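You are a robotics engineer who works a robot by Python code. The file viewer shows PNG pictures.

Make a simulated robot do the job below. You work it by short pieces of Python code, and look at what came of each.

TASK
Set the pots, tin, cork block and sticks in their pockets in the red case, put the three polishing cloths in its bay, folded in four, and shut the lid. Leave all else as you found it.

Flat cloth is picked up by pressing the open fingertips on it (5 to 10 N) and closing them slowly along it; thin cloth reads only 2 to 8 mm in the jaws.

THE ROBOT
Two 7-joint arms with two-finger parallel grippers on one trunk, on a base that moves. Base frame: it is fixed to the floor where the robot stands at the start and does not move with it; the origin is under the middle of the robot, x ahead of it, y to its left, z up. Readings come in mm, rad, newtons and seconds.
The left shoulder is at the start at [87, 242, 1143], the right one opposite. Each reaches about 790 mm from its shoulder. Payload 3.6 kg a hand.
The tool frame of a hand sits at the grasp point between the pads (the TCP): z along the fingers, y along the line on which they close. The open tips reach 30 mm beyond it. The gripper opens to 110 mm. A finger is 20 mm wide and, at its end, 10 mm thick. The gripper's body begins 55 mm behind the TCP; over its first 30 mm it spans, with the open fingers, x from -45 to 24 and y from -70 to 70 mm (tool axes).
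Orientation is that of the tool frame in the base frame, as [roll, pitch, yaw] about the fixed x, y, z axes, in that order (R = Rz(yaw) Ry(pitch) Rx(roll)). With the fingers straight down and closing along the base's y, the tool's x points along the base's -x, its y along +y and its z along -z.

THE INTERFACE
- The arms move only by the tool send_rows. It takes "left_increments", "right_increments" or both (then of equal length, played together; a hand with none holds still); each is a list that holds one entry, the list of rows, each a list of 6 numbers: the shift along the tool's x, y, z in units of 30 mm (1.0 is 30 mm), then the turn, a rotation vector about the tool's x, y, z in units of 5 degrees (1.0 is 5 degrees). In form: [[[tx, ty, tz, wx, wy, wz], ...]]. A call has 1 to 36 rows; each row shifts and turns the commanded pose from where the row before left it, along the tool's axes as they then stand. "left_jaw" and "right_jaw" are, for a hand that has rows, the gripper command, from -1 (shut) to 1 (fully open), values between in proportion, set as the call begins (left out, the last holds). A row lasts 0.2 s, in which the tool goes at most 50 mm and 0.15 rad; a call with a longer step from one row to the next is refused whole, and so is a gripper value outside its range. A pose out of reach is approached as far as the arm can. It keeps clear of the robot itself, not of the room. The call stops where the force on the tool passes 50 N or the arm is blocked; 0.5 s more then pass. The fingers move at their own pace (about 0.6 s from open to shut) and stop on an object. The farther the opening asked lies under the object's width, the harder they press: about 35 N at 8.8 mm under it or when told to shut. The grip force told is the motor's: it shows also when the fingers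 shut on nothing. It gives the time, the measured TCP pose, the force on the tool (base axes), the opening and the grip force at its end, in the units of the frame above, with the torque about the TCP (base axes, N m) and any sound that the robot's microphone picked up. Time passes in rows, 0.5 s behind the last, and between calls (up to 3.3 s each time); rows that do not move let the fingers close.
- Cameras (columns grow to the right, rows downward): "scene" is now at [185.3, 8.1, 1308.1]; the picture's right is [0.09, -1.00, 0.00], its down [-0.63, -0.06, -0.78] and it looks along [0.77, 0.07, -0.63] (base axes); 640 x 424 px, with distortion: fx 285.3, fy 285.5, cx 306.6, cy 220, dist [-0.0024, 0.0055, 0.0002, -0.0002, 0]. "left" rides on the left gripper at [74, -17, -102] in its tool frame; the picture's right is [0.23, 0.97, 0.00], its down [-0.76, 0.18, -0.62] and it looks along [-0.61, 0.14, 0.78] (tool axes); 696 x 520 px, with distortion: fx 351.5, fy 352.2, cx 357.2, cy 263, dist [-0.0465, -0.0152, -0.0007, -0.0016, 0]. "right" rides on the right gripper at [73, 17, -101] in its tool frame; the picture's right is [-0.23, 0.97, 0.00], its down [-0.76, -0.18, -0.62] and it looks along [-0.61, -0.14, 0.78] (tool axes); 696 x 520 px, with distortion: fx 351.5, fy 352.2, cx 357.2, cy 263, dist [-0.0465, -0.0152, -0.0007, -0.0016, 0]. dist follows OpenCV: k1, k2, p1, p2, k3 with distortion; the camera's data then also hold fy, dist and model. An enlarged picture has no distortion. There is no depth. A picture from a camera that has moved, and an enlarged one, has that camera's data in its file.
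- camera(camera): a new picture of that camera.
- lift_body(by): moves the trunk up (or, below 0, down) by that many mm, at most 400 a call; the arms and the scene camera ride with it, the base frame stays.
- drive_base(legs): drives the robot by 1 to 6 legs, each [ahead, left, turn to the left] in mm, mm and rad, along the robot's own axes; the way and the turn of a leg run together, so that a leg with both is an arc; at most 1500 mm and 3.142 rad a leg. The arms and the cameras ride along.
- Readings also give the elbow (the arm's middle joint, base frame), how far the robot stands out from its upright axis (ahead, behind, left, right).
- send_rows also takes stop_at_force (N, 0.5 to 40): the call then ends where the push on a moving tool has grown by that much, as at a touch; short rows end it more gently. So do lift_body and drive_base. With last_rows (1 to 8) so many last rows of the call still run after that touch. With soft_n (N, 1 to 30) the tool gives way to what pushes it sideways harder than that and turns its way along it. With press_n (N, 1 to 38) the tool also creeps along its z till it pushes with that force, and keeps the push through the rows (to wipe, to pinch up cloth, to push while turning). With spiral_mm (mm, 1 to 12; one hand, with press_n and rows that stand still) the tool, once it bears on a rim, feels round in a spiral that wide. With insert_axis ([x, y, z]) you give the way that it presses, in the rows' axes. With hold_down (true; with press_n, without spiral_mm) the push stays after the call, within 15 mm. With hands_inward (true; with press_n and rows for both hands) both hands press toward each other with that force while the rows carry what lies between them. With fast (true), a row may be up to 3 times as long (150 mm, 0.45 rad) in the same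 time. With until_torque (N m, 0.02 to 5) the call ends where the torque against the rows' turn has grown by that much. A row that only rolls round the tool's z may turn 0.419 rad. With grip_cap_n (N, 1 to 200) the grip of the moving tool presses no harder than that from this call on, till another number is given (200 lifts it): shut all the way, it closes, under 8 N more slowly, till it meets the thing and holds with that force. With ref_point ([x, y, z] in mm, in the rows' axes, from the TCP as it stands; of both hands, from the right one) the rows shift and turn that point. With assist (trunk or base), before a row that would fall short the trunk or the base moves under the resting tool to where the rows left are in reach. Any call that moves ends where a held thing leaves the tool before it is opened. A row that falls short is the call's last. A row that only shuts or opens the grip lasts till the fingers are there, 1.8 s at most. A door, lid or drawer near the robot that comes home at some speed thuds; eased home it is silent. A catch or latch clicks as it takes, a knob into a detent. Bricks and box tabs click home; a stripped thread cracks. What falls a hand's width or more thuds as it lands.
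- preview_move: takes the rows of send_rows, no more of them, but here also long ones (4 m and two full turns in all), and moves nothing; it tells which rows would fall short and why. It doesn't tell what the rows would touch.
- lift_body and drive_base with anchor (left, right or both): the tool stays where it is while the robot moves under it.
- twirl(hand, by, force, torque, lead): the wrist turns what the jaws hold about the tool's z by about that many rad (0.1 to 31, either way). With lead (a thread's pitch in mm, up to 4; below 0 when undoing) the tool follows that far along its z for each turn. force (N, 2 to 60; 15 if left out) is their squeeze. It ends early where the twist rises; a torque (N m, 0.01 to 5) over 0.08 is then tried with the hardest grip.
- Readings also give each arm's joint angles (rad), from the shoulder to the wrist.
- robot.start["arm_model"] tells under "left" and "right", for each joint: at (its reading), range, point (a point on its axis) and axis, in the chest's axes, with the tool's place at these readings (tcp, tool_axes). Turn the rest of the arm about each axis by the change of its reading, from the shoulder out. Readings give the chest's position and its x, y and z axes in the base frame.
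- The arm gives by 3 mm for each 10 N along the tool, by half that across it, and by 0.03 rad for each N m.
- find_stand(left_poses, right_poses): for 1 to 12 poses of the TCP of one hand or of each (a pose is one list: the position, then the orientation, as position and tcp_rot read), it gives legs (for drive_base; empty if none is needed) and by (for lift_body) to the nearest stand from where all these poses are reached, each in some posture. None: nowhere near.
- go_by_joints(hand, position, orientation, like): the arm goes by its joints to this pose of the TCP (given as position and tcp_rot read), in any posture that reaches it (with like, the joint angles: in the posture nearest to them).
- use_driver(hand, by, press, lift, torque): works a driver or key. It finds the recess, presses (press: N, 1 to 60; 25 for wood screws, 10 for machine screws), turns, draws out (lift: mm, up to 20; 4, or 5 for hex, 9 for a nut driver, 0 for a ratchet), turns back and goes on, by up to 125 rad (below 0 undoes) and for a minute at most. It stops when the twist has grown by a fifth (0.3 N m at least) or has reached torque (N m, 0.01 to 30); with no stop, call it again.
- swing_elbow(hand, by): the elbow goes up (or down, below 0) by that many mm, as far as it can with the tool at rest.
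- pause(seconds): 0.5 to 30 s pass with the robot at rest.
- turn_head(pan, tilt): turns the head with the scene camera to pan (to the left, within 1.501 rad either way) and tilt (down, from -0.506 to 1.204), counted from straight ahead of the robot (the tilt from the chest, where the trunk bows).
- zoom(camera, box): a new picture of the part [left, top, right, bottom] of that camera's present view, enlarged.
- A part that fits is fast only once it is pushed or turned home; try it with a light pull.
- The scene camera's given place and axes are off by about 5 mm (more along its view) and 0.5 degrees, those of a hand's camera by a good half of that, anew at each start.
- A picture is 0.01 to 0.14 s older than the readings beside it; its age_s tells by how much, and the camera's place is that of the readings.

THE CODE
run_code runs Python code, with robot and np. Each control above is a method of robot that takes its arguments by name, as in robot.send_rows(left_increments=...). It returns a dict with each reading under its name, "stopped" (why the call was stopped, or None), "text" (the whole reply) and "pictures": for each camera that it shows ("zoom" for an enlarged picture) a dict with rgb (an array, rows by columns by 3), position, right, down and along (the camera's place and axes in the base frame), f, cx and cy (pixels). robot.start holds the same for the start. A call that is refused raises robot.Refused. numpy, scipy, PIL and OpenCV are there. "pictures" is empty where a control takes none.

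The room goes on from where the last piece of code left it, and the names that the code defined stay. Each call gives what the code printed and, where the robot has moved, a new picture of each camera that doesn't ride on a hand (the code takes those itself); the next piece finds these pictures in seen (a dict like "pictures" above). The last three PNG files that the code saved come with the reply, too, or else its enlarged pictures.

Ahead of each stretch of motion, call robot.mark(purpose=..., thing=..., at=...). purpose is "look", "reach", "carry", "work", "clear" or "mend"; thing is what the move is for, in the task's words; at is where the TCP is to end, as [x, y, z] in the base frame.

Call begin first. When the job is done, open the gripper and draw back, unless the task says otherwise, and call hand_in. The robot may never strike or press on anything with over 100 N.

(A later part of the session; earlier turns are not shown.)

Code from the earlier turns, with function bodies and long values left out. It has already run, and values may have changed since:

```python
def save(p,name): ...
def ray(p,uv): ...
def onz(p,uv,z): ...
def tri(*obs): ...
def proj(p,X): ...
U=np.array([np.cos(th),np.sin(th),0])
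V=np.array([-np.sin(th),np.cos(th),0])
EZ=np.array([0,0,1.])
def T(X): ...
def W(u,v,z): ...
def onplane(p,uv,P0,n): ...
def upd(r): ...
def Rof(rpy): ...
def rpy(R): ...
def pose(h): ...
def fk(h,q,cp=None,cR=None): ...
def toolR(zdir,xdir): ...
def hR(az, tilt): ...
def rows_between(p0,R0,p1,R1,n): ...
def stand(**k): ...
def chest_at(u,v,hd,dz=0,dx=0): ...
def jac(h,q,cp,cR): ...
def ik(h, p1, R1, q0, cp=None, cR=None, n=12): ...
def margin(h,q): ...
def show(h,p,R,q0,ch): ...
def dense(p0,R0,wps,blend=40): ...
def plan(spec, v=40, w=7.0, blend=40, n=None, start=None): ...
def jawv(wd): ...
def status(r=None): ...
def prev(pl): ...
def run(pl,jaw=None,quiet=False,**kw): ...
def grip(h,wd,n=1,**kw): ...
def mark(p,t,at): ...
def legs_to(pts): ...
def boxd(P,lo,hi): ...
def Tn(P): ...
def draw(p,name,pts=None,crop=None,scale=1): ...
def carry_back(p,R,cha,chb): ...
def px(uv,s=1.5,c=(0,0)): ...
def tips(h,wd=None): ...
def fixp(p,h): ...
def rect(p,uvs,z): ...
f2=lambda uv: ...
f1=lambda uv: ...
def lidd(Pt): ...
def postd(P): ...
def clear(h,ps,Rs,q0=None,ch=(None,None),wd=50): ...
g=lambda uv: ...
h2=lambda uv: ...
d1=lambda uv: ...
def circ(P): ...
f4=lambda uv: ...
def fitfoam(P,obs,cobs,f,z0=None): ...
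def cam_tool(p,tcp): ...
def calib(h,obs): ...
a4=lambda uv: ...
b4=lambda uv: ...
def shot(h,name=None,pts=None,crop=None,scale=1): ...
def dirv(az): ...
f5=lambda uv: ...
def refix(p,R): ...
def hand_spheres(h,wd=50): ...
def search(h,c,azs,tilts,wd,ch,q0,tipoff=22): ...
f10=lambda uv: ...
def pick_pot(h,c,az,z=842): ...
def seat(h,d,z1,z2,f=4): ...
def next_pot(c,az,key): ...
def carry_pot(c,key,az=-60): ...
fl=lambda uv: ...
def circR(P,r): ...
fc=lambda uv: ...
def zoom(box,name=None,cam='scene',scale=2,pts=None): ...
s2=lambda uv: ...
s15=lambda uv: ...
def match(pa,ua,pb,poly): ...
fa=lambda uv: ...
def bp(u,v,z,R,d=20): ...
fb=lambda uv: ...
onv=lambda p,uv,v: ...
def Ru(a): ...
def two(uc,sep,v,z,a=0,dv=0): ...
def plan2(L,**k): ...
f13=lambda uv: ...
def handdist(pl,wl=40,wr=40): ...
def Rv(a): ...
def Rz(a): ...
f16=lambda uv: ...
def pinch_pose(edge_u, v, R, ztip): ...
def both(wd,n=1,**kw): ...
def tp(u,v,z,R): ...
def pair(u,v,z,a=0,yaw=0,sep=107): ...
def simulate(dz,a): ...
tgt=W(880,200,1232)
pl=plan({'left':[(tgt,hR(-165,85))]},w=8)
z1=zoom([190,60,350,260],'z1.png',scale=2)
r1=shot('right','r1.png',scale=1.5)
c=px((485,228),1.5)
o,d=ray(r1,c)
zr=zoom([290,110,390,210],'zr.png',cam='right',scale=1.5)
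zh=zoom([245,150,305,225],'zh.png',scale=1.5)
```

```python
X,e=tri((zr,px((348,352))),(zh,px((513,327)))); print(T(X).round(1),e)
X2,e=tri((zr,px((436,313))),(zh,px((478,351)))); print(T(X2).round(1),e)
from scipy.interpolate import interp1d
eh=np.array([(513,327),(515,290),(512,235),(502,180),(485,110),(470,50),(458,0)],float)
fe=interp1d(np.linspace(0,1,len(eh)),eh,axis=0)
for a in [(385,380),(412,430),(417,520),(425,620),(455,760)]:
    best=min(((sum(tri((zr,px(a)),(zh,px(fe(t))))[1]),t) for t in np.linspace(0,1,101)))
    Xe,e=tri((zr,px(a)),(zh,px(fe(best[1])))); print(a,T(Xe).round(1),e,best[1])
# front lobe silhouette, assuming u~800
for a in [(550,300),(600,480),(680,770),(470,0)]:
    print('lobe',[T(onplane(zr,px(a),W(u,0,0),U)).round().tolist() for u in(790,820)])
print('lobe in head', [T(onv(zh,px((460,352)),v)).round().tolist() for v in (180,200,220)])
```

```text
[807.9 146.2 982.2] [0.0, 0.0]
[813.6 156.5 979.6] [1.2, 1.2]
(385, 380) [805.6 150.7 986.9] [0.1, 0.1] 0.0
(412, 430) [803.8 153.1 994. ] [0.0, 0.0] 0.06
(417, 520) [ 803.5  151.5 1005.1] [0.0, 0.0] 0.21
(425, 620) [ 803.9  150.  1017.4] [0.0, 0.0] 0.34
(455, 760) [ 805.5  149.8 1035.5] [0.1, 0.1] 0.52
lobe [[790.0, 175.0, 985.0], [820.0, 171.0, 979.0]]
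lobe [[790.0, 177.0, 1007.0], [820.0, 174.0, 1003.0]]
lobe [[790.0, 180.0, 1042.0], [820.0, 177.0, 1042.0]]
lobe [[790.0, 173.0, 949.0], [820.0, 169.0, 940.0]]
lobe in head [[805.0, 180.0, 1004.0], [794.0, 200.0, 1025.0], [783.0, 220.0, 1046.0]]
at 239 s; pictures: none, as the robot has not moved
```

```python
RG=hR(-352,97)
G=W(829,154.5,994)   # fingertip goal
pre=G-RG[:,2]*(30+85)
pl=plan({'right':[(pre,RG)]})
print(prev(pl)[:200]); q=clear('right',pl['right']['p'],pl['right']['R']); print(q.round(2))
pl2=plan({'right':[(pre,RG),(G-RG[:,2]*30,RG)]}); print(prev(pl2)[:200]); q=clear('right',pl2['right']['p'],pl2['right']['R']); print(q.round(2))
```

```text
right hand would fall short: row 6, 7 (row 6: the arm is stretched; short by 8.0 mm and 0.035 rad; the last pose is in reach with the trunk moved by -150.0 mm; with assist the robot looks for a place 
right lid/hand 103 lid/arm 119 case 59 table 60 post 299 | J4 margin -0.13 err 57
[ 1.16 -0.31 -0.89  0.03 -1.13  1.65  0.55]
right hand would fall short: row 6, 7, 8 (row 6: the arm is stretched; short by 10.0 mm and 0.035 rad; the last pose is in reach with the trunk moved by -150.0 mm; with assist the robot looks for a pl
right lid/hand 109 lid/arm 122 case 64 table 64 post 299 | J4 margin -0.67 err 163
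[ 0.93 -0.26 -0.88  0.61 -1.02  1.28  0.89]
at 239 s; pictures: scene
```

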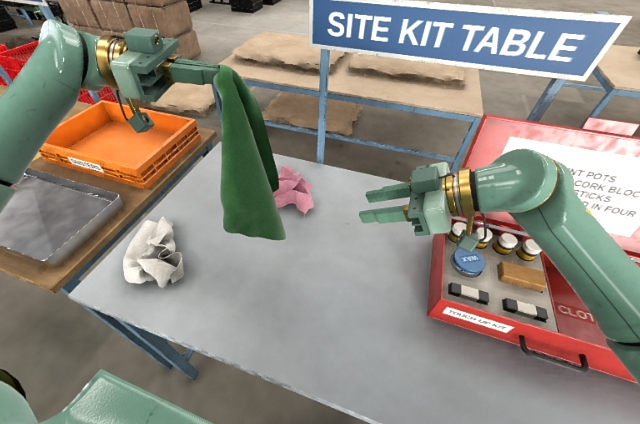

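```python
pL,RLc=pose('left')
for sh in [(-40,60,40),(-50,80,40),(-60,90,50),(-40,100,60),(-70,110,40)]:
  for az,tl in [(-352,97),(-356,92)]:
    S_=sh[0]*U+sh[1]*V+sh[2]*EZ
    RG=hR(az,tl); G_=G+S_; pre=G_-RG[:,2]*(30+85)
    pl2=plan({'right':[(pre,RG),(G_-RG[:,2]*30,RG)],'left':[(pL+S_,RLc)]}); print(sh,az,tl,prev(pl2)[:120]); q=clear('right',pl2['right']['p'],pl2['right']['R']); print(q.round(2))
```

```text
(-40, 60, 40) -352 97 every row is in reach
right lid/hand 155 lid/arm 160 case 76 table 104 post 331 | J2 margin 0.21 err 0
[ 0.81 -0.19 -0.7   0.91 -1.46  1.25  1.17]
(-40, 60, 40) -356 92 every row is in reach
right lid/hand 180 lid/arm 185 case 99 table 120 post 333 | J2 margin 0.26 err 0
[ 0.77 -0.14 -0.73  1.09 -1.57  1.1   1.39]
(-50, 80, 40) -352 97 every row is in reach
right lid/hand 170 lid/arm 175 case 73 table 104 post 333 | J2 margin 0.27 err 0
[ 0.73 -0.13 -0.72  1.08 -1.49  1.2   1.26]
(-50, 80, 40) -356 92 every row is in reach
right lid/hand 195 lid/arm 200 case 95 table 120 post 333 | J2 margin 0.32 err 0
[ 0.7  -0.08 -0.75  1.24 -1.6   1.06  1.47]
(-60, 90, 50) -352 97 every row is in reach
right lid/hand 180 lid/arm 185 case 80 table 114 post 333 | J2 margin 0.32 err 0
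[ 0.7  -0.08 -0.72  1.2  -1.5   1.17  1.34]
(-60, 90, 50) -356 92 every row is in reach
right lid/hand 205 lid/arm 210 case 96 table 130 post 333 | J2 margin 0.36 err 0
[ 0.68 -0.04 -0.75  1.34 -1.62  1.05  1.55]
(-40, 100, 60) -352 97 every row is in reach
right lid/hand 193 lid/arm 198 case 92 table 124 post 333 | J2 margin 0.28 err 0
[ 0.69 -0.12 -0.74  1.23 -1.53  1.12  1.39]
(-40, 100, 60) -356 92 every row is in reach
right lid/hand 206 lid/arm 223 case 110 table 140 post 333 | J2 margin 0.32 err 0
[ 0.68 -0.08 -0.78  1.36 -1.66  1.01  1.61]
(-70, 110, 40) -352 97 every row is in reach
right lid/hand 193 lid/arm 198 case 70 table 104 post 333 | J2 margin 0.36 err 0
[ 0.63 -0.04 -0.74  1.3  -1.51  1.15  1.36]
(-70, 110, 40) -356 92 every row is in reach
right lid/hand 206 lid/arm 223 case 88 table 120 post 333 | J2 margin 0.41 err 0
[ 0.61  0.01 -0.77  1.44 -1.63  1.03  1.57]
at 239 s; pictures: scene
```

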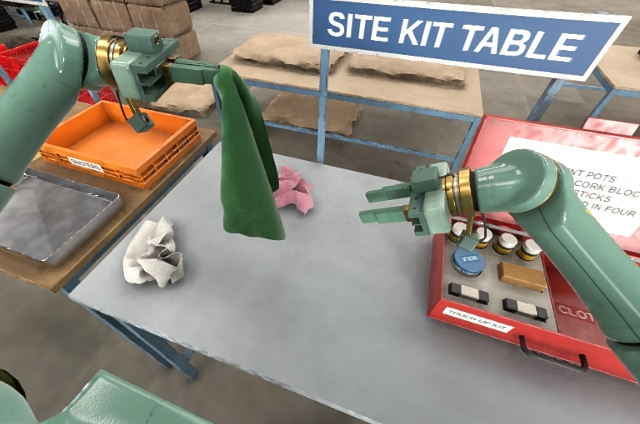

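```python
S_=-40*U+60*V+40*EZ
RG=hR(-353,97); G_=G+S_; pre=G_-RG[:,2]*(30+85)
pl=plan({'right':[(pre,RG)],'left':[(pL+S_,RLc)]},w=5)
print(len(pl['left']['rows']))
mark('reach','green polishing cloth, second corner',G_-RG[:,2]*30)
r=run(pl,jaw={'right':29})
```

```text
9
left T [ 840.3  259.  1270.9] F [-2.6, -0.5, 0.4] w 2.6 g 20.2 q [0.53, 1.03, 0.08, 1.95, 2.71, -1.36, -0.39] elb [1082.  534. 1117.]
right T [ 675.4  201.  1019.8] F [-0.5, 2.2, 1.1] w 28.7 g 0.0 q [0.74, 0.01, -0.67, 1.09, -1.44, 1.33, 1.18] elb [ 343.  428. 1012.]
base [575. 684.] -90.5 chest [981.6, 815.0, 1249.5]
>> left joints allow a turn about the tool's z of: [3.665, -3.491]
>> right joints allow a turn about the tool's z of: [1.745, -4.189]
at 242 s; pictures: scene
```

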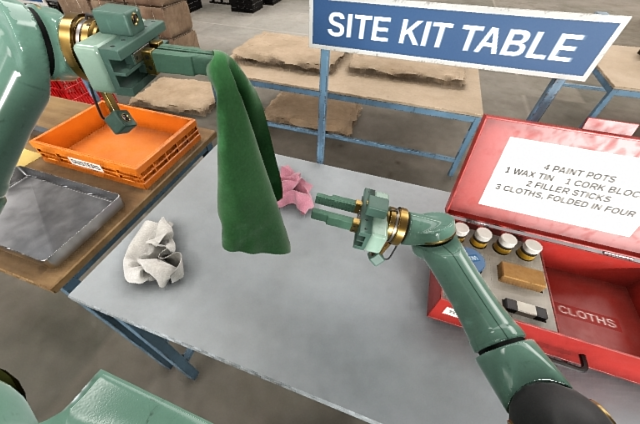

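```python
r1=shot('right','r1.png',scale=1.5)
zr=zoom([290,130,450,290],'zr.png',cam='right',scale=1.5)
zh=zoom([235,150,335,235],'zh.png',scale=1.5)
```

```text
at 244 s; pictures: r1.png, zr.png, zh.png
```

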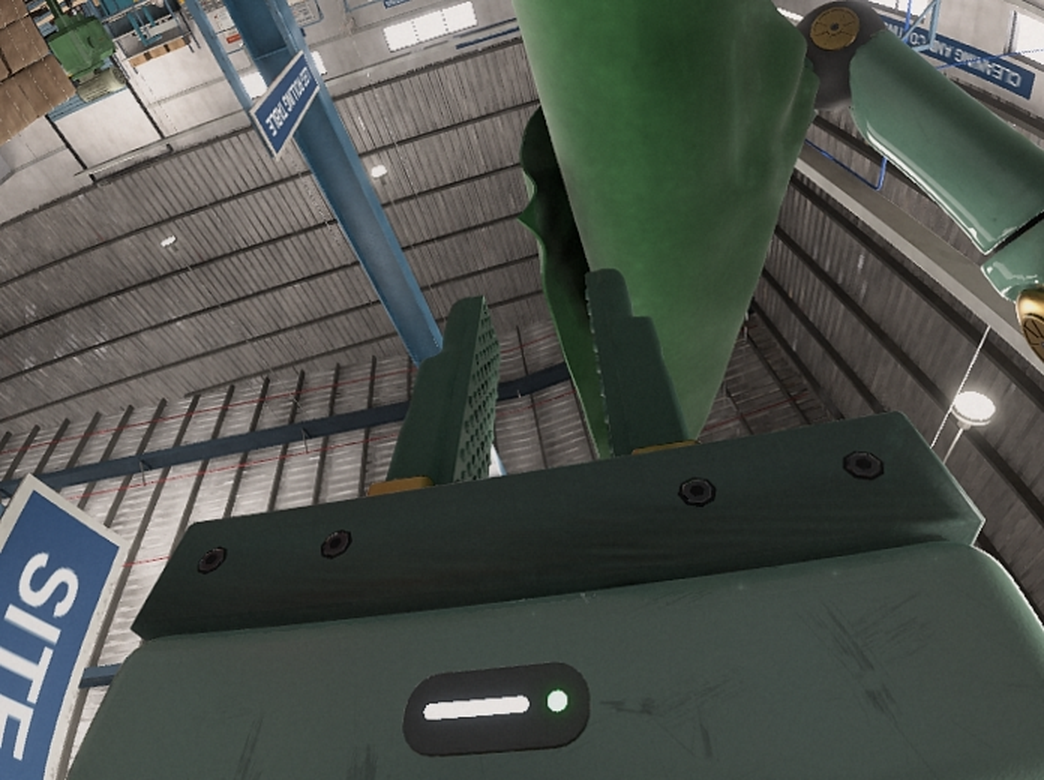

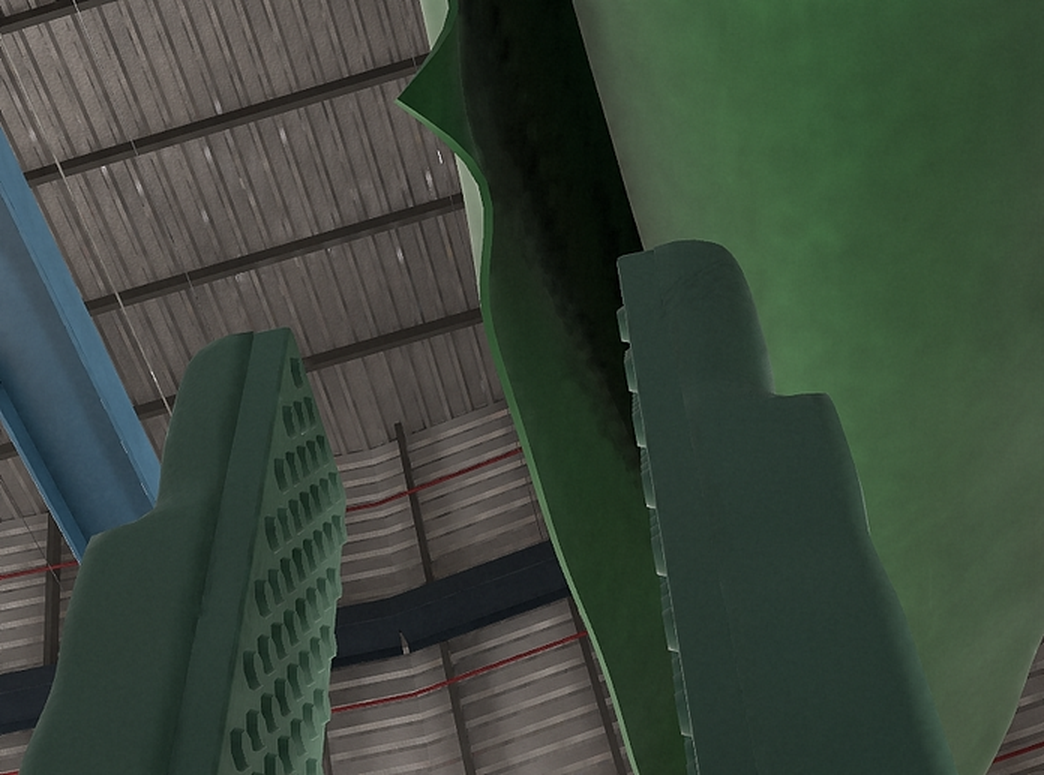

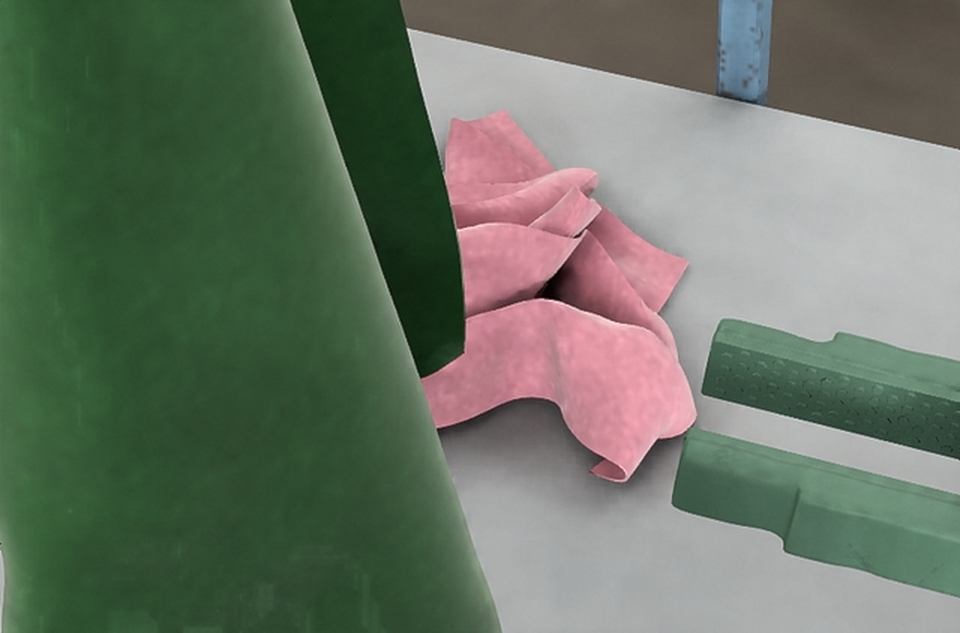

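```python
pR,RRc=pose('right')
def tool(h,X):
    p,R=pose(h); return (R.T@(X-p)).round(1)
X,e=tri((zr,px((398,100))),(zh,px((464,352)))); print('tip',T(X).round(1),e,tool('right',X))
eh=np.array([(464,352),(465,310),(461,250),(449,190),(436,130),(420,65),(403,0)],float)
fe=interp1d(np.linspace(0,1,len(eh)),eh,axis=0)
for a in [(455,145),(487,200),(484,300),(510,410),(560,560)]:
    best=min(((sum(tri((zr,px(a)),(zh,px(fe(t))))[1]),t) for t in np.linspace(0,1,101)))
    Xe,e=tri((zr,px(a)),(zh,px(fe(best[1])))); print(a,T(Xe).round(1),e,best[1],tool('right',Xe))
# finger tip check between the cameras
for a,b in [((292,328),(702,393)),((617,258),(673,497))]:
    Xf,e=tri((zr,px(a)),(zh,px(b))); print('finger',tool('right',Xf),e)
# lobe silhouette / wing bottom edge in tool axes
for a in [(575,0),(610,130),(643,250)]:
    print('lobe',[tool('right',onplane(zr,px(a),pR+RRc[:,2]*d,RRc[:,2])).tolist() for d in(80,100,115)])
for a in [(535,195),(522,160),(528,125),(541,105)]:
    print('bottom',[tool('right',onz(r1,px(a),z)).tolist() for z in(1020,1012)])
```

```text
tip [ 769.9  206.2 1026. ] [1.3, 1.3] [ 5.9 -6.3 94.5]
(455, 145) [ 768.3  210.5 1034. ] [0.1, 0.1] 0.06 [-2.2 -1.9 94.4]
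(487, 200) [ 766.7  212.7 1041.6] [0.0, 0.0] 0.12 [-9.9  0.5 94.1]
(484, 300) [ 767.9  209.1 1056.5] [0.0, 0.0] 0.29 [-24.6  -3.1  96.7]
(510, 410) [ 769.3  208.9 1076.2] [0.1, 0.1] 0.47000000000000003 [-43.9  -3.5 100.6]
(560, 560) [ 772.4  210.5 1109.5] [0.1, 0.1] 0.78 [-76.5  -2.2 108.1]
finger [  8.5 -14.6  34.2] [0.8, 0.8]
finger [10.4 17.5 33.6] [2.8, 2.8]
lobe [[16.5, 15.9, 80.0], [10.0, 15.9, 100.0], [5.1, 15.8, 115.0]]
lobe [[1.3, 17.1, 80.0], [-6.8, 17.2, 100.0], [-12.9, 17.3, 115.0]]
lobe [[-14.2, 18.4, 80.0], [-23.9, 18.7, 100.0], [-31.2, 18.8, 115.0]]
bottom [[12.8, 1.8, 100.8], [18.5, 3.1, 82.4]]
bottom [[17.5, -2.9, 138.0], [22.8, -1.2, 116.3]]
bottom [[22.9, 0.8, 180.1], [27.7, 2.1, 154.7]]
bottom [[26.2, 8.5, 205.6], [30.7, 9.2, 177.9]]
at 244 s; pictures: none, as the robot has not moved
```

```python
tgt=pR+RRc@np.array([-4,-3,87])
pl=plan({'right':[(tgt,RRc)]},v=24)
mark('reach','green polishing cloth, second corner',tgt)
r=run(pl,jaw={'right':22},quiet=True)
r=grip('right',0,1); status(r)
zr=zoom([290,130,450,290],'zr.png',cam='right',scale=1.5)
zh=zoom([235,150,335,235],'zh.png',scale=1.5)
```

```text
left T [ 840.2  259.2 1271.3] F [-2.6, -0.4, 0.8] w 2.6 g 20.4 q [0.53, 1.03, 0.08, 1.95, 2.71, -1.36, -0.39] elb [1082.  534. 1117.]
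right T [ 761.2  209.3 1034.2] F [-0.6, 2.0, 1.4] w 2.0 g 20.4 q [0.81, -0.18, -0.72, 0.94, -1.45, 1.21, 1.2] elb [ 403.  419. 1032.]
base [575. 683.] -90.5 chest [981.7, 815.0, 1249.5]
>> right joints allow a turn about the tool's z of: [1.745, -4.189]
at 248 s; pictures: scene, zr.png, zh.png
```

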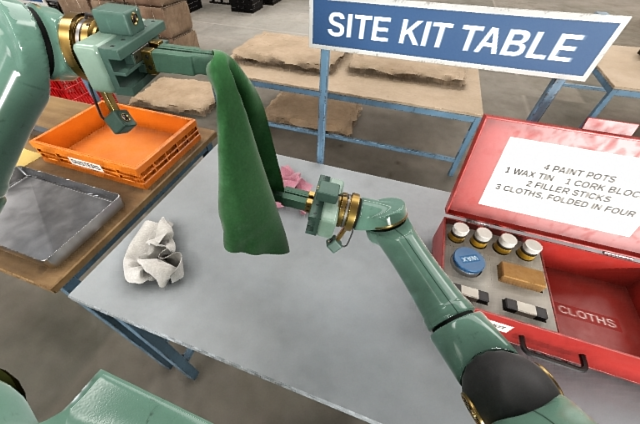

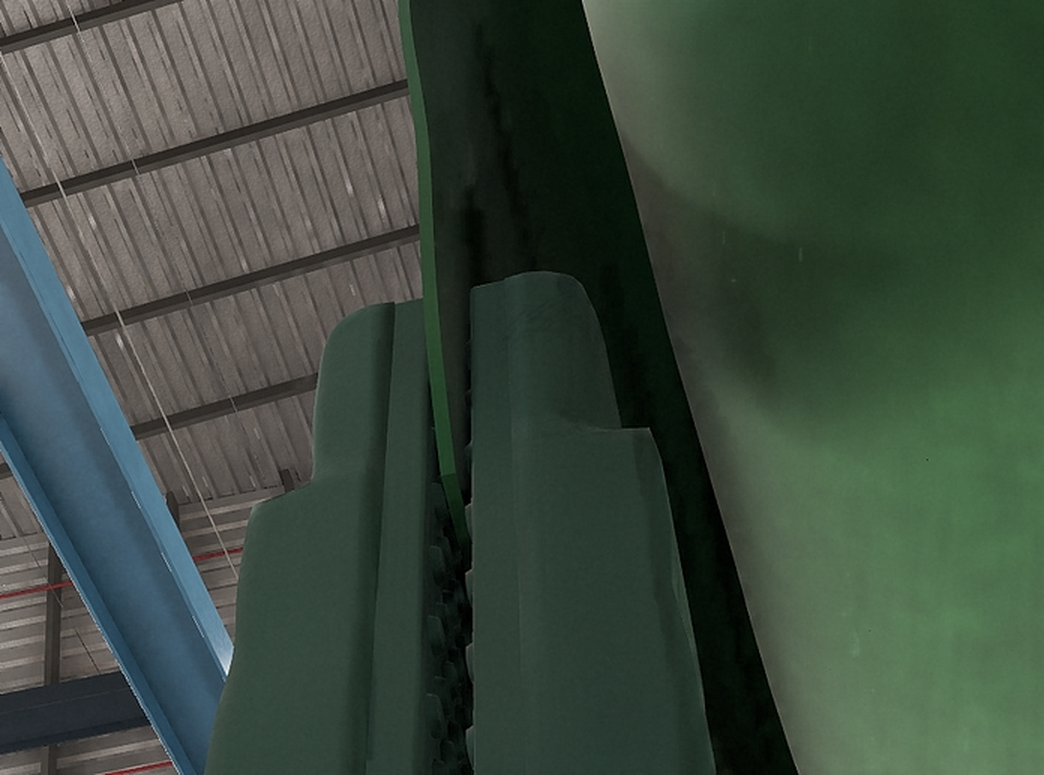

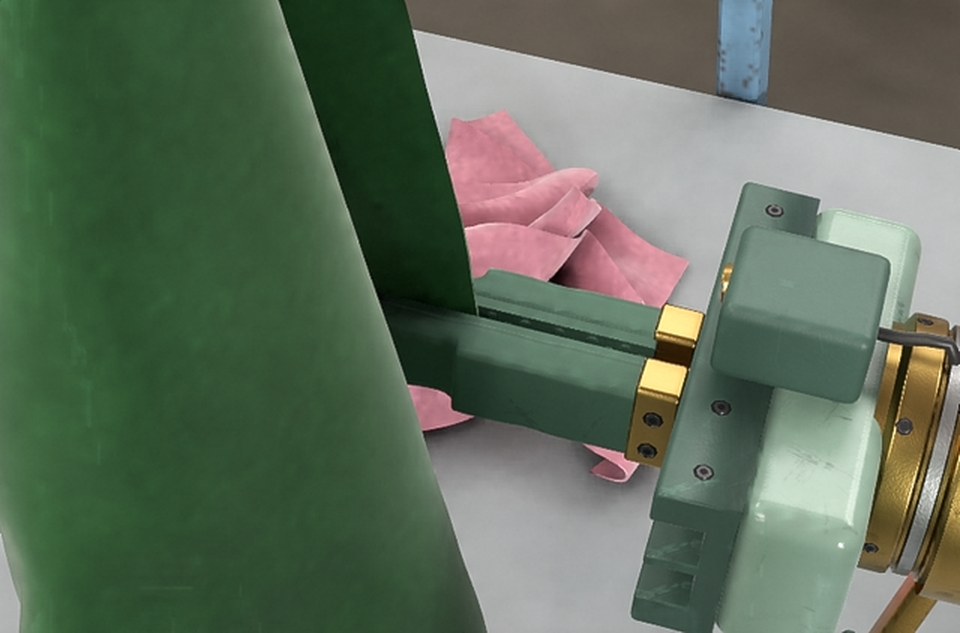

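```python
status()
RL=hR(-180,45); RR=hR(-360,12)
def two(uc,sep,v,z,a=0,dv=0,off=12):
    dn=Ru(a)@(-EZ)
    (pl_,Rl),(pr_,Rr_)=bp(uc+sep/2,v+dv/2,z,Ru(a)@RL),bp(uc-sep/2,v-dv/2,z,Ru(a)@RR)
    return (pl_-dn*off,Rl),(pr_,Rr_)
def bsep(pl,d=20):
    return np.linalg.norm((pl['left']['p']+pl['left']['R'][:,:,2]*d)-(pl['right']['p']+pl['right']['R'][:,:,2]*d),axis=1).round()
pL,RLc=pose('left'); pR,RRc=pose('right')
goal=two(680,250,295,1105)
mid=((W(838,280,1200),hR(-175,65)),(W(640,250,1060),hR(-357,55)))
pl=plan2([mid,goal],w=7,blend=80)
print(len(pl['left']['rows']),prev(pl)[:200],bsep(pl),handdist(pl,5,5))
for h in('left','right'): print(clear(h,pl[h]['p'],pl[h]['R'],wd=5).round(2))
```

```text
left T [ 840.2  259.2 1271.3] F [-2.6, -0.4, 0.8] w 2.6 g 20.4 q [0.53, 1.03, 0.08, 1.95, 2.71, -1.36, -0.39] elb [1082.  534. 1117.]
right T [ 761.2  209.3 1034.2] F [-0.6, 2.0, 1.4] w 2.0 g 20.4 q [0.81, -0.18, -0.72, 0.94, -1.45, 1.21, 1.2] elb [ 403.  419. 1032.]
base [575. 683.] -90.5 chest [981.7, 815.0, 1249.5]
14 every row is in reach [240. 235. 227. 220. 217. 215. 215. 215. 216. 218. 221. 226. 234. 245.
 250.] 191
left lid/hand 497 lid/arm 599 case 430 table 309 post 454 | J5 margin 0.11 err 0
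[ 0.72  1.13 -0.35  2.05  2.54 -1.78 -0.26]
right lid/hand 200 lid/arm 205 case 129 table 115 post 346 | J2 margin 0.22 err 0
[ 1.62  0.4  -1.32  1.93 -2.15  1.95  2.47]
at 248 s; pictures: scene
```

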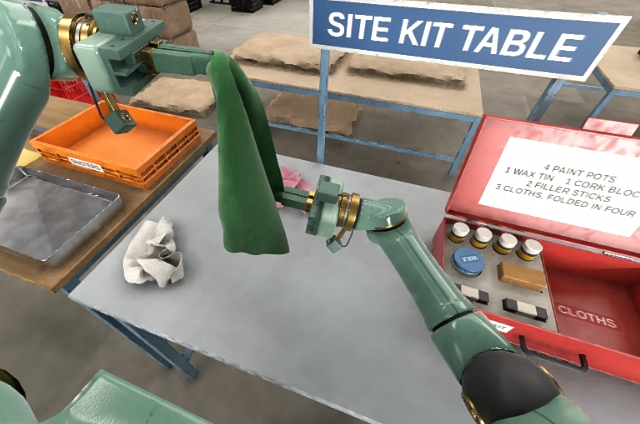

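```python
mark('work','green polishing cloth',goal[1][0])
r=run(pl)
zh=zoom([170,110,400,330],'zh.png',scale=2)
l1=shot('left','l1.png',scale=1.5); r1=shot('right','r1.png',scale=1.5)
```

```text
left T [ 818.5  295.3 1130.9] F [-1.8, 0.6, 0.6] w 2.6 g 20.0 q [0.72, 1.14, -0.35, 2.05, 2.54, -1.77, -0.26] elb [1091.  523. 1150.]
right T [ 550.2  293.8 1123.9] F [-0.2, 0.9, 0.3] w 2.0 g 20.7 q [1.61, 0.4, -1.3, 1.93, -2.16, 1.96, 2.45] elb [ 232.  336. 1238.]
base [575. 684.] -90.5 chest [981.6, 815.1, 1248.9]
>> left joints allow a turn about the tool's z of: [3.491, -3.491]
>> right joints allow a turn about the tool's z of: [1.047, -5.585]
at 252 s; pictures: scene, zh.png, l1.png, r1.png
```

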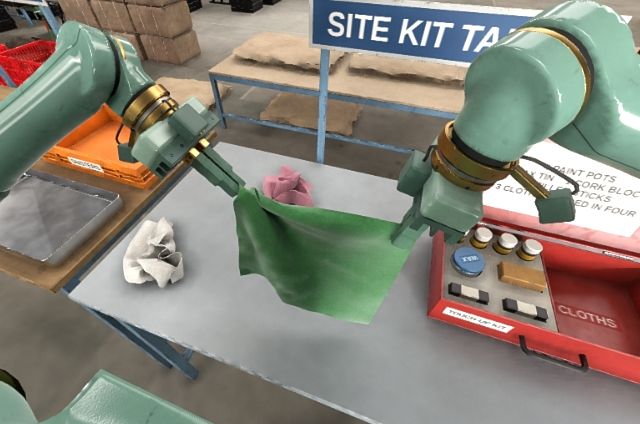

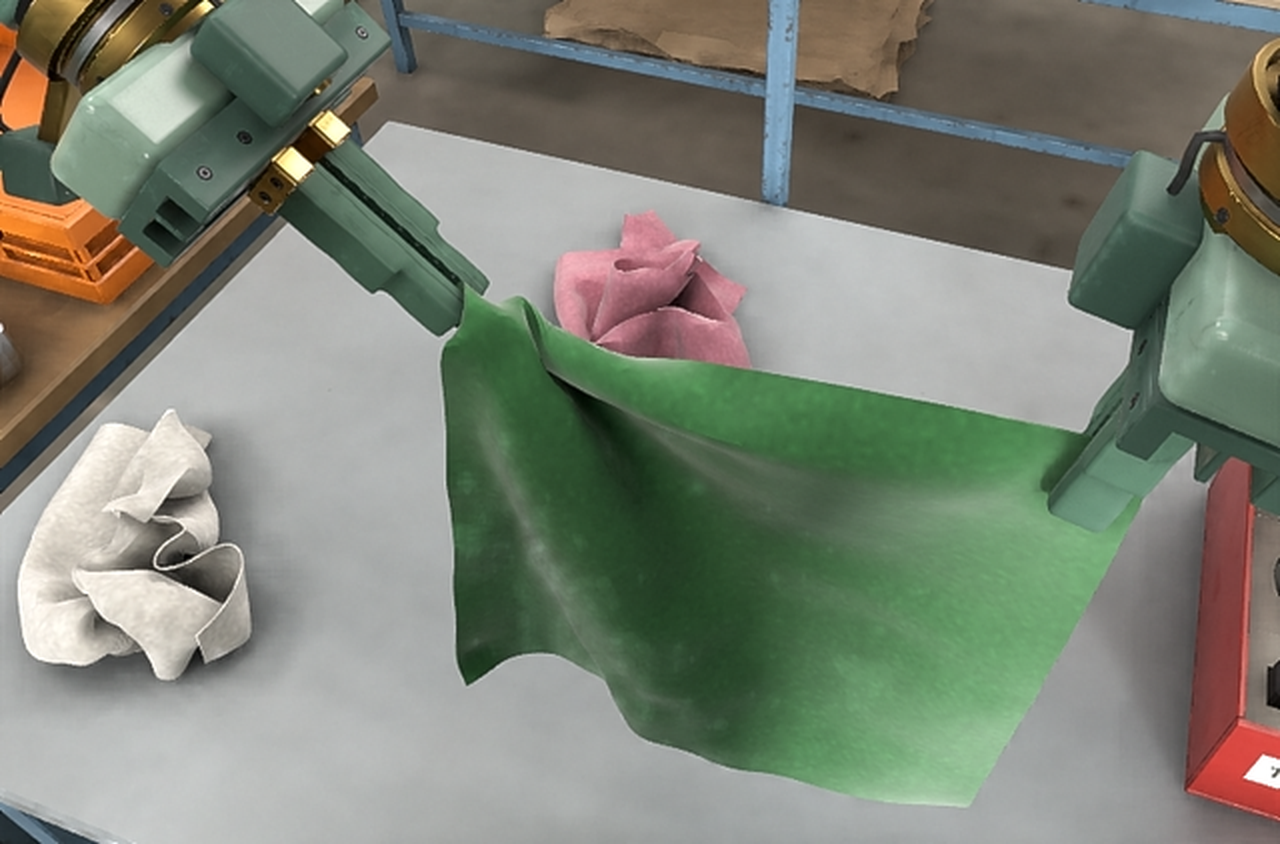

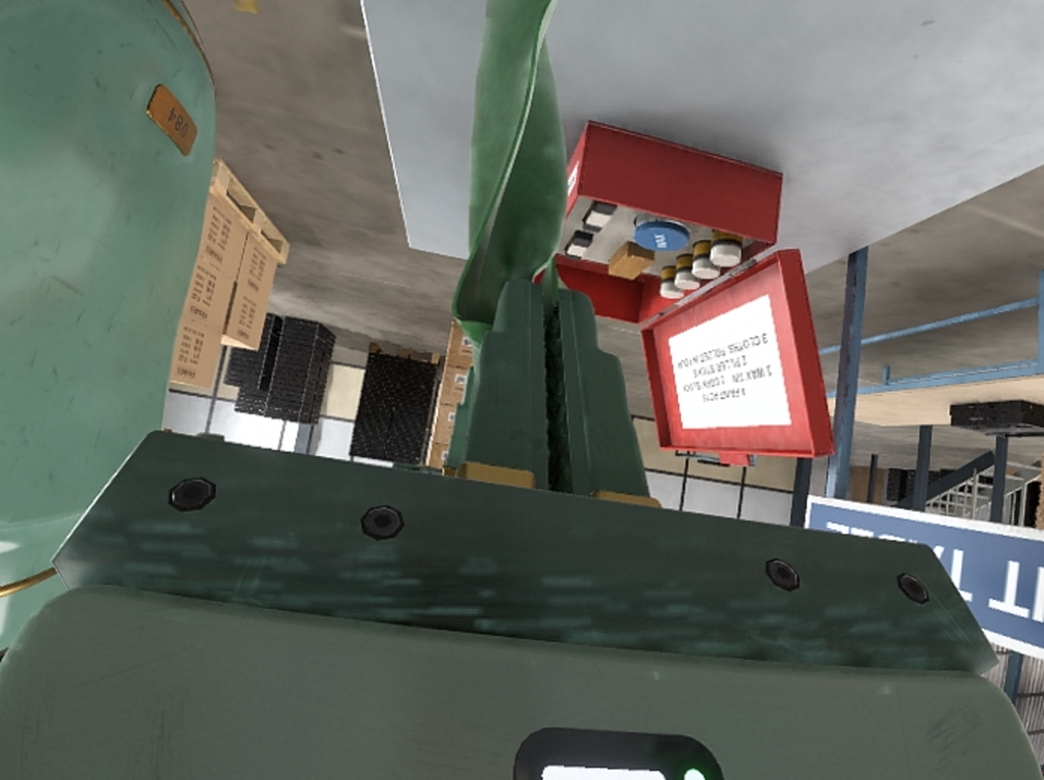

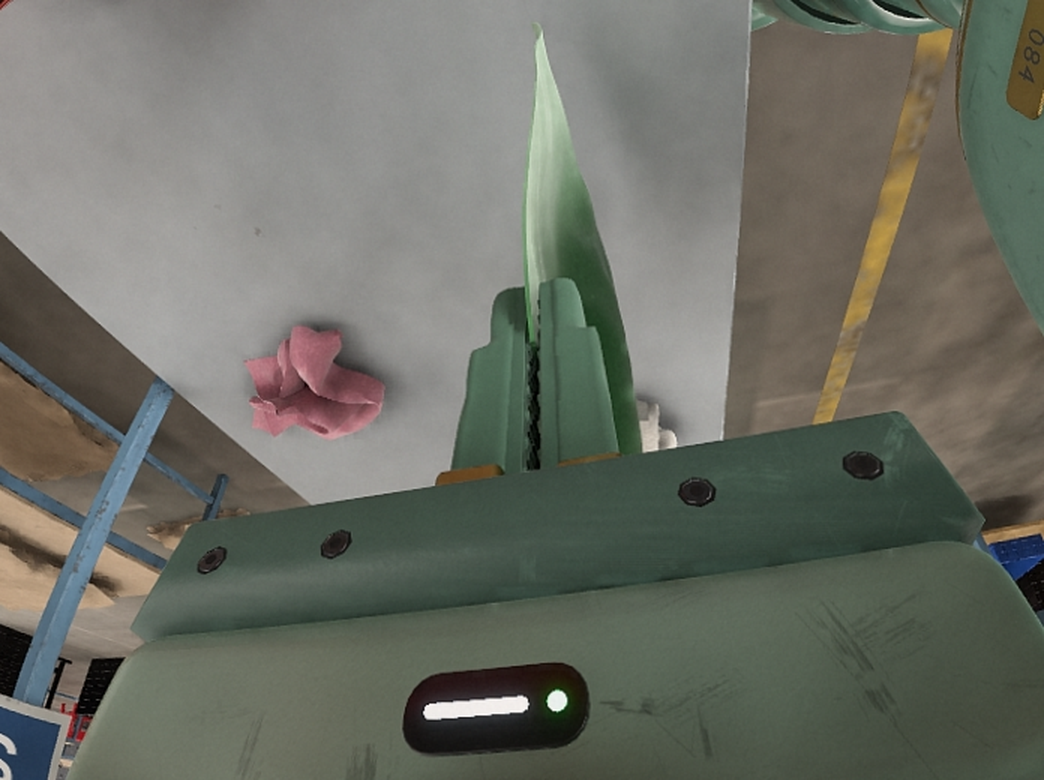

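```python
wp=[two(678,258,205,1037),two(678,258,95,945,a=12)]
pl=plan2(wp,v=28,blend=60)
print(len(pl['left']['rows']),prev(pl)[:200],bsep(pl))
for h in('left','right'): print(clear(h,pl[h]['p'],pl[h]['R'],wd=5).round(2))
if prev(pl).startswith('every'):
    mark('work','green polishing cloth',wp[-1][1][0])
    r=run(pl)
    zh=zoom([200,150,420,350],'zh.png',scale=2)
```

```text
11 right hand would fall short: row 11 (row 11: the arm is stretched; short by 11.0 mm and 0.017 rad; the last pose is in reach with the trunk moved by -50.0 mm; with assist the robot looks for a place f [250. 251. 253. 255. 256. 258. 258. 258. 258. 258. 258. 258.]
left lid/hand 371 lid/arm 477 case 365 table 147 post 290 | J4 margin 0.17 err 0
[ 1.34  0.31 -0.66  0.2   2.21 -2.13 -0.93]
right lid/hand 90 lid/arm 108 case 117 table 137 post 192 | J4 margin -0.09 err 12
[ 1.5  -0.33 -1.62 -0.06 -1.9   1.87  1.24]
at 254 s; pictures: scene
```

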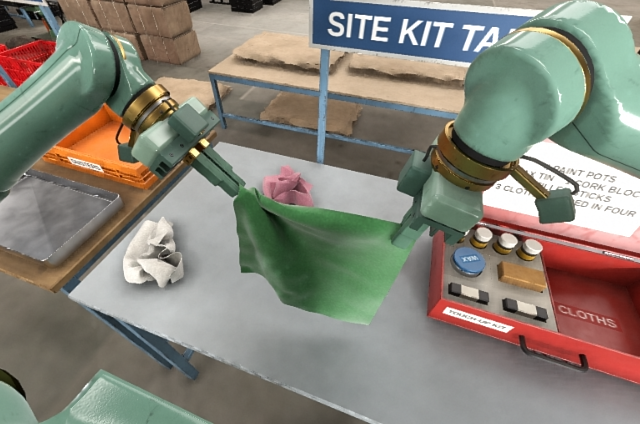

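```python
for vend,a in [(105,0),(115,0),(120,5)]:
    dv=vend-95
    wp=[two(678,258,205+dv*.6,1037),two(678,258,vend,945,a=a)]
    fold=[two(678,258,v+dv,z,a=a_) for v,z,a_ in [(140,925,0),(195,895,-15),(236,858,-28),(255,826,-35)]]
    pl=plan2(wp+fold,v=28,blend=10)
    print(vend,a,len(pl['left']['rows']),prev(pl)[:300])
    for h in('left','right'): print(clear(h,pl[h]['p'],pl[h]['R'],wd=5).round(2))
```

```text
105 0 18 right hand would fall short: row 16, 17, 18 (row 16: joint 5, 7 at its end (1 is at the shoulder); short by 7.0 mm and 0.035 rad; another posture of the arm reaches the last pose; with assist the robot looks for a place from which the rows are in reach)
left lid/hand 379 lid/arm 493 case 357 table 25 post 310 | J5 margin 0.33 err 0
[-0.08  0.55 -0.01  1.79  1.73 -1.25 -1.59]
right lid/hand 121 lid/arm 154 case 77 table 16 post 258 | J5 margin -0.48 err 0
[ 1.03  0.42 -1.74  1.9  -3.34  1.45  2.85]
115 0 18 right hand would fall short: row 16, 17, 18 (row 16: joint 5, 7 at its end (1 is at the shoulder); short by 10.0 mm and 0.035 rad; another posture of the arm reaches the last pose; with assist the robot looks for a place from which the rows are in reach)
left lid/hand 382 lid/arm 496 case 357 table 25 post 317 | J5 margin 0.33 err 0
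[-0.11  0.55  0.01  1.81  1.73 -1.25 -1.59]
right lid/hand 130 lid/arm 165 case 83 table 16 post 265 | J5 margin -0.50 err 0
[ 1.02  0.43 -1.76  1.93 -3.37  1.47  2.87]
120 5 18 right hand would fall short: row 16, 17, 18 (row 16: joint 5, 7 at its end (1 is at the shoulder); short by 12.0 mm and 0.052 rad; another posture of the arm reaches the last pose; with assist the robot looks for a place from which the rows are in reach)
left lid/hand 383 lid/arm 493 case 357 table 25 post 316 | J5 margin 0.33 err 0
[-0.13  0.56  0.01  1.83  1.73 -1.24 -1.59]
right lid/hand 127 lid/arm 152 case 86 table 16 post 252 | J5 margin -0.52 err 0
[ 1.03  0.43 -1.77  1.94 -3.38  1.49  2.88]
at 254 s; pictures: scene
```

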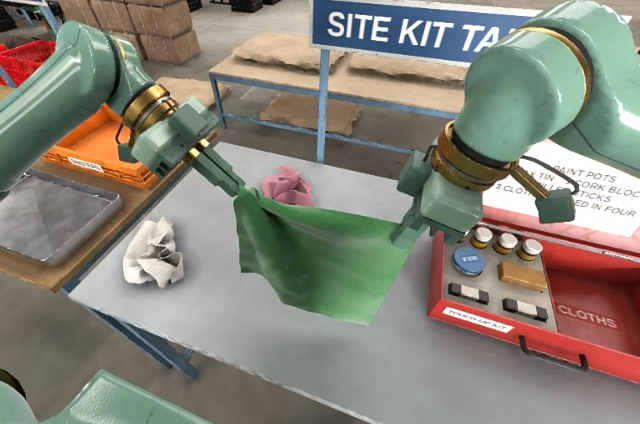

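```python
dv=12
for tl in (12,20,28):
  for amax in (-15,-22,-30):
    RR=hR(-360,tl)
    wp=[two(678,258,205+dv*.6,1037),two(678,258,95+dv,945,a=0)]
    fold=[two(678,258,v+dv,z,a=a_*amax/-35) for v,z,a_ in [(140,925,0),(195,895,-15),(236,858,-28),(255,826,-35)]]
    pl=plan2(wp+fold,v=28,blend=10)
    print(tl,amax,prev(pl)[:130])
    print(clear('right',pl['right']['p'],pl['right']['R'],wd=5).round(2))
RR=hR(-360,12)
```

```text
12 -15 every row is in reach
right lid/hand 121 lid/arm 154 case 67 table 17 post 258 | J5 margin 0.06 err 0
[ 1.08  0.41 -1.61  1.78 -2.8   1.4   2.62]
12 -22 every row is in reach
right lid/hand 122 lid/arm 155 case 73 table 17 post 259 | J5 margin -0.12 err 0
[ 1.06  0.42 -1.65  1.84 -2.98  1.41  2.71]
12 -30 right hand would fall short: row 17, 18 (row 17: joint 5, 7 at its end (1 is at the shoulder); short by 19.0 mm and 0.052 rad; ano
right lid/hand 123 lid/arm 156 case 77 table 16 post 260 | J5 margin -0.34 err 0
[ 1.04  0.43 -1.71  1.89 -3.2   1.43  2.81]
20 -15 every row is in reach
right lid/hand 113 lid/arm 144 case 54 table 17 post 258 | J5 margin 0.11 err 0
[ 0.96  0.49 -1.48  1.81 -2.75  1.26  2.54]
20 -22 every row is in reach
right lid/hand 114 lid/arm 145 case 60 table 16 post 259 | J5 margin -0.08 err 0
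[ 0.93  0.5  -1.51  1.86 -2.94  1.24  2.62]
20 -30 right hand would fall short: row 17, 18 (row 17: joint 5, 7 at its end (1 is at the shoulder); short by 19.0 mm and 0.052 rad; ano
right lid/hand 115 lid/arm 146 case 63 table 16 post 260 | J5 margin -0.30 err 0
[ 0.89  0.52 -1.54  1.91 -3.16  1.24  2.71]
28 -15 every row is in reach
right lid/hand 106 lid/arm 137 case 42 table 17 post 257 | J5 margin 0.21 err 0
[ 0.85  0.54 -1.36  1.8  -2.65  1.11  2.42]
28 -22 every row is in reach
right lid/hand 107 lid/arm 138 case 44 table 16 post 258 | J5 margin 0.03 err 0
[ 0.8   0.56 -1.37  1.86 -2.83  1.07  2.5 ]
28 -30 right hand would fall short: row 17, 18 (row 17: joint 5 at its end (1 is at the shoulder); short by 14.0 mm and 0.035 rad; anothe
right lid/hand 108 lid/arm 139 case 45 table 15 post 260 | J5 margin -0.19 err 0
[ 0.74  0.57 -1.37  1.9  -3.05  1.04  2.57]
at 254 s; pictures: scene
```

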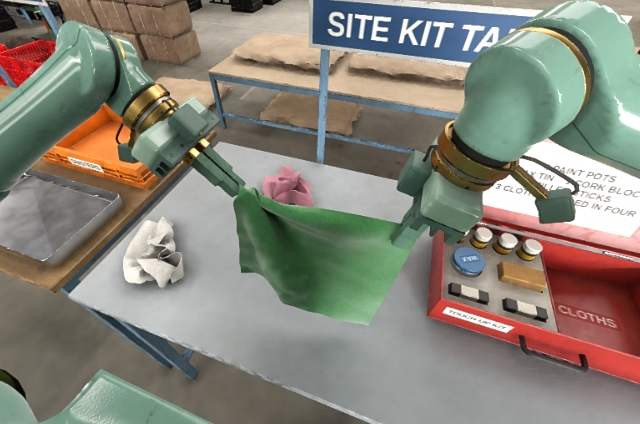

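```python
RR=hR(-360,14)
wp=[two(678,258,212,1037),two(678,258,107,945,a=0)]
pl=plan2(wp,v=28,blend=60)
assert prev(pl).startswith('every')
mark('work','green polishing cloth',wp[-1][1][0])
r=run(pl)
zh=zoom([200,150,420,350],'zh.png',scale=2)
```

```text
left T [822.2 106.7 971. ] F [-3.2, 0.1, 0.7] w 2.6 g 20.3 q [1.0, 0.55, -0.55, 0.96, 2.17, -1.94, -0.8] elb [ 959.  397. 1096.]
right T [543.6 107.  963.7] F [1.3, 1.1, 0.5] w 2.0 g 21.3 q [1.41, 0.13, -1.42, 0.94, -2.15, 1.61, 1.86] elb [ 314.  330. 1173.]
base [575. 684.] -90.5 chest [981.5, 814.6, 1248.9]
>> left joints allow a turn about the tool's z of: [2.269, -4.189]
>> right joints allow a turn about the tool's z of: [1.222, -4.887]
at 256 s; pictures: scene, zh.png
```

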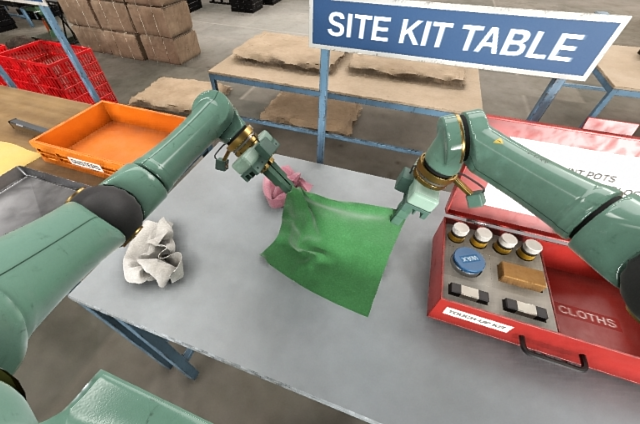

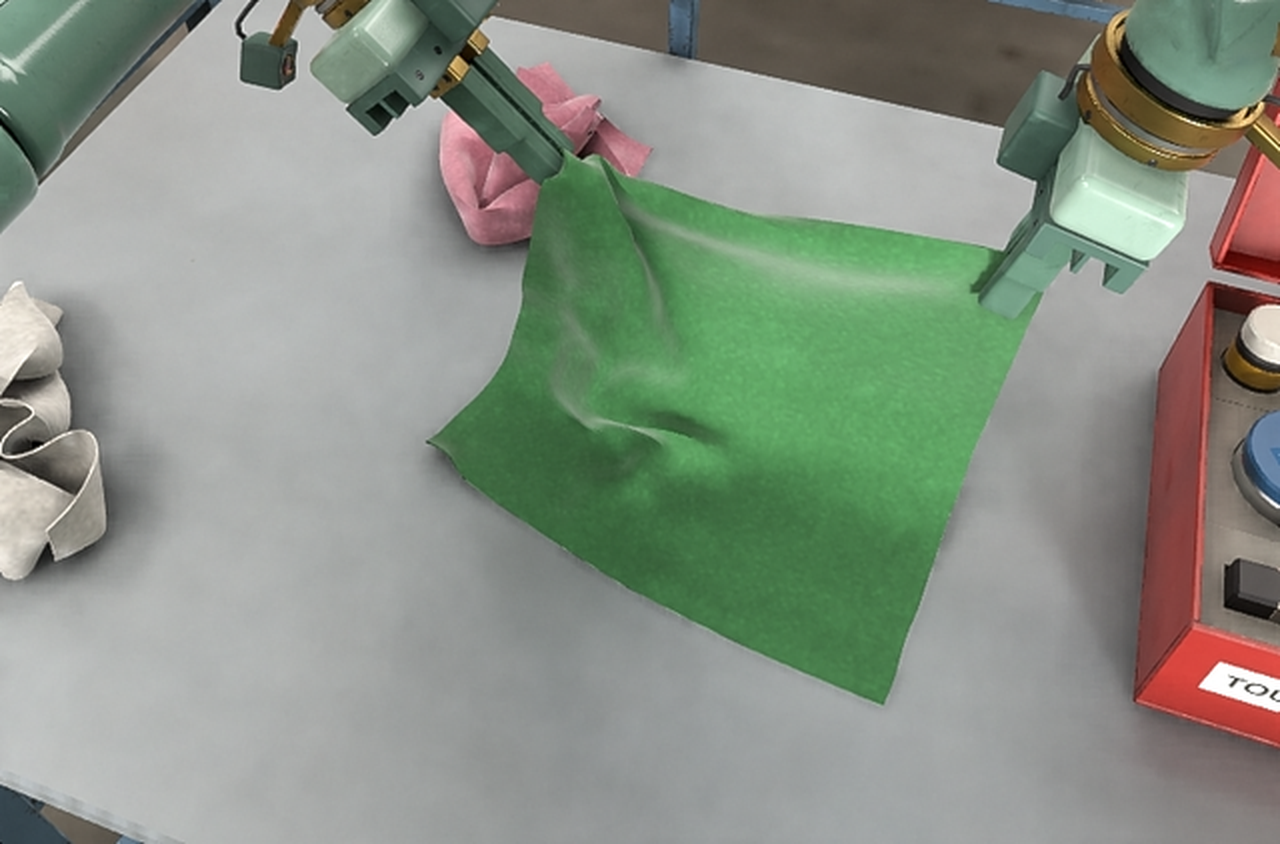

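```python
for n,a,z in [('L',(428,442),803),('Lb',(465,480),798),('mid',(630,590),797),('R',(885,704),797),('Rside',(935,550),797),('Lside',(500,365),800)]:
    print(n,T(onz(zh,px(a,2),z)).round(1))
print('right side edge at hand',T(onv(zh,px((1040,295),2),107)).round(1),'top edge at right hand',T(onv(zh,px((1000,250),2),107)).round(1))
print('left',[T(onv(zh,px(a,2),v)).round(1).tolist() for a,v in [((568,152),107),((540,190),118),((595,157),107)]])
```

```text
L [846.6 210.3 803. ]
Lb [816.6 224.4 798. ]
mid [702.4 257.9 797. ]
R [558.  274.3 797. ]
Rside [549.6 177.3 797. ]
Lside [830.8 140.6 800. ]
right side edge at hand [537.2 107.  942.9] top edge at right hand [562.7 107.  966.8]
left [[791.7, 107.0, 962.2], [804.8, 118.0, 939.7], [776.2, 107.0, 963.3]]
at 256 s; pictures: none, as the robot has not moved
```

```python
def LR(l,r,yl=0,yr=0): return (bp(*l[:3],Rz(yl)@Ru(l[3])@RL),bp(*r[:3],Rz(yr)@Ru(r[3])@RR))
wp=[LR((792,85,942,0),(540,122,932,0),-6),LR((795,112,930,0),(544,150,922,0),-8),LR((803,160,903,-15),(552,197,893,-8),-10),LR((809,195,866,-28),(558,232,856,-15),-12),LR((812,209,833,-35),(561,247,824,-18),-12)]
pl=plan2(wp,v=24,blend=20)
print(len(pl['left']['rows']),prev(pl)[:300],bsep(pl),handdist(pl,5,5))
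for h in('left','right'): print(clear(h,pl[h]['p'],pl[h]['R'],wd=5).round(2))
```

```text
10 every row is in reach [260. 259. 255. 254. 254. 254. 254. 254. 254. 254. 254.] 230
left lid/hand 357 lid/arm 465 case 347 table 22 post 289 | J4 margin 0.60 err 0
[ 0.29  0.55 -0.15  1.4   1.93 -1.5  -1.73]
right lid/hand 112 lid/arm 142 case 50 table 15 post 247 | J5 margin 0.04 err 0
[ 1.06  0.38 -1.58  1.72 -2.82  1.34  2.61]
at 256 s; pictures: scene
```

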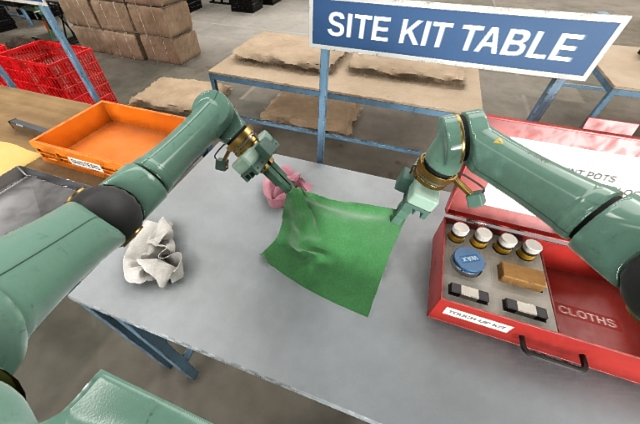

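```python
status()
mark('work','green polishing cloth, first fold',wp[-1][1][0])
r=run(pl)
zh=zoom([200,150,420,350],'zh.png',scale=2)
l1=shot('left','l1.png',scale=1.5); r1=shot('right','r1.png',scale=1.5)
```

```text
left T [822.2 106.7 971. ] F [-3.2, 0.1, 0.7] w 2.6 g 20.3 q [1.0, 0.55, -0.55, 0.96, 2.17, -1.94, -0.8] elb [ 959.  397. 1096.]
right T [543.6 107.  963.7] F [1.3, 1.1, 0.5] w 2.0 g 21.3 q [1.41, 0.13, -1.42, 0.94, -2.15, 1.61, 1.86] elb [ 314.  330. 1173.]
base [575. 684.] -90.5 chest [981.5, 814.6, 1248.9]
left T [828.9 215.  844.8] F [-2.3, -0.1, 1.0] w 2.6 g 20.5 q [0.28, 0.54, -0.13, 1.41, 1.92, -1.51, -1.73] elb [971. 551. 988.]
right T [557.4 253.7 842.8] F [-0.9, 1.0, 0.7] w 2.0 g 21.0 q [1.05, 0.38, -1.58, 1.72, -2.83, 1.35, 2.61] elb [ 239.  390. 1074.]
base [575. 683.] -90.5 chest [981.5, 815.1, 1249.4]
>> left joints allow a turn about the tool's z of: [1.396, -5.411]
>> right joints allow a turn about the tool's z of: [0.349, -6.283]
at 259 s; pictures: scene, zh.png, l1.png, r1.png
```

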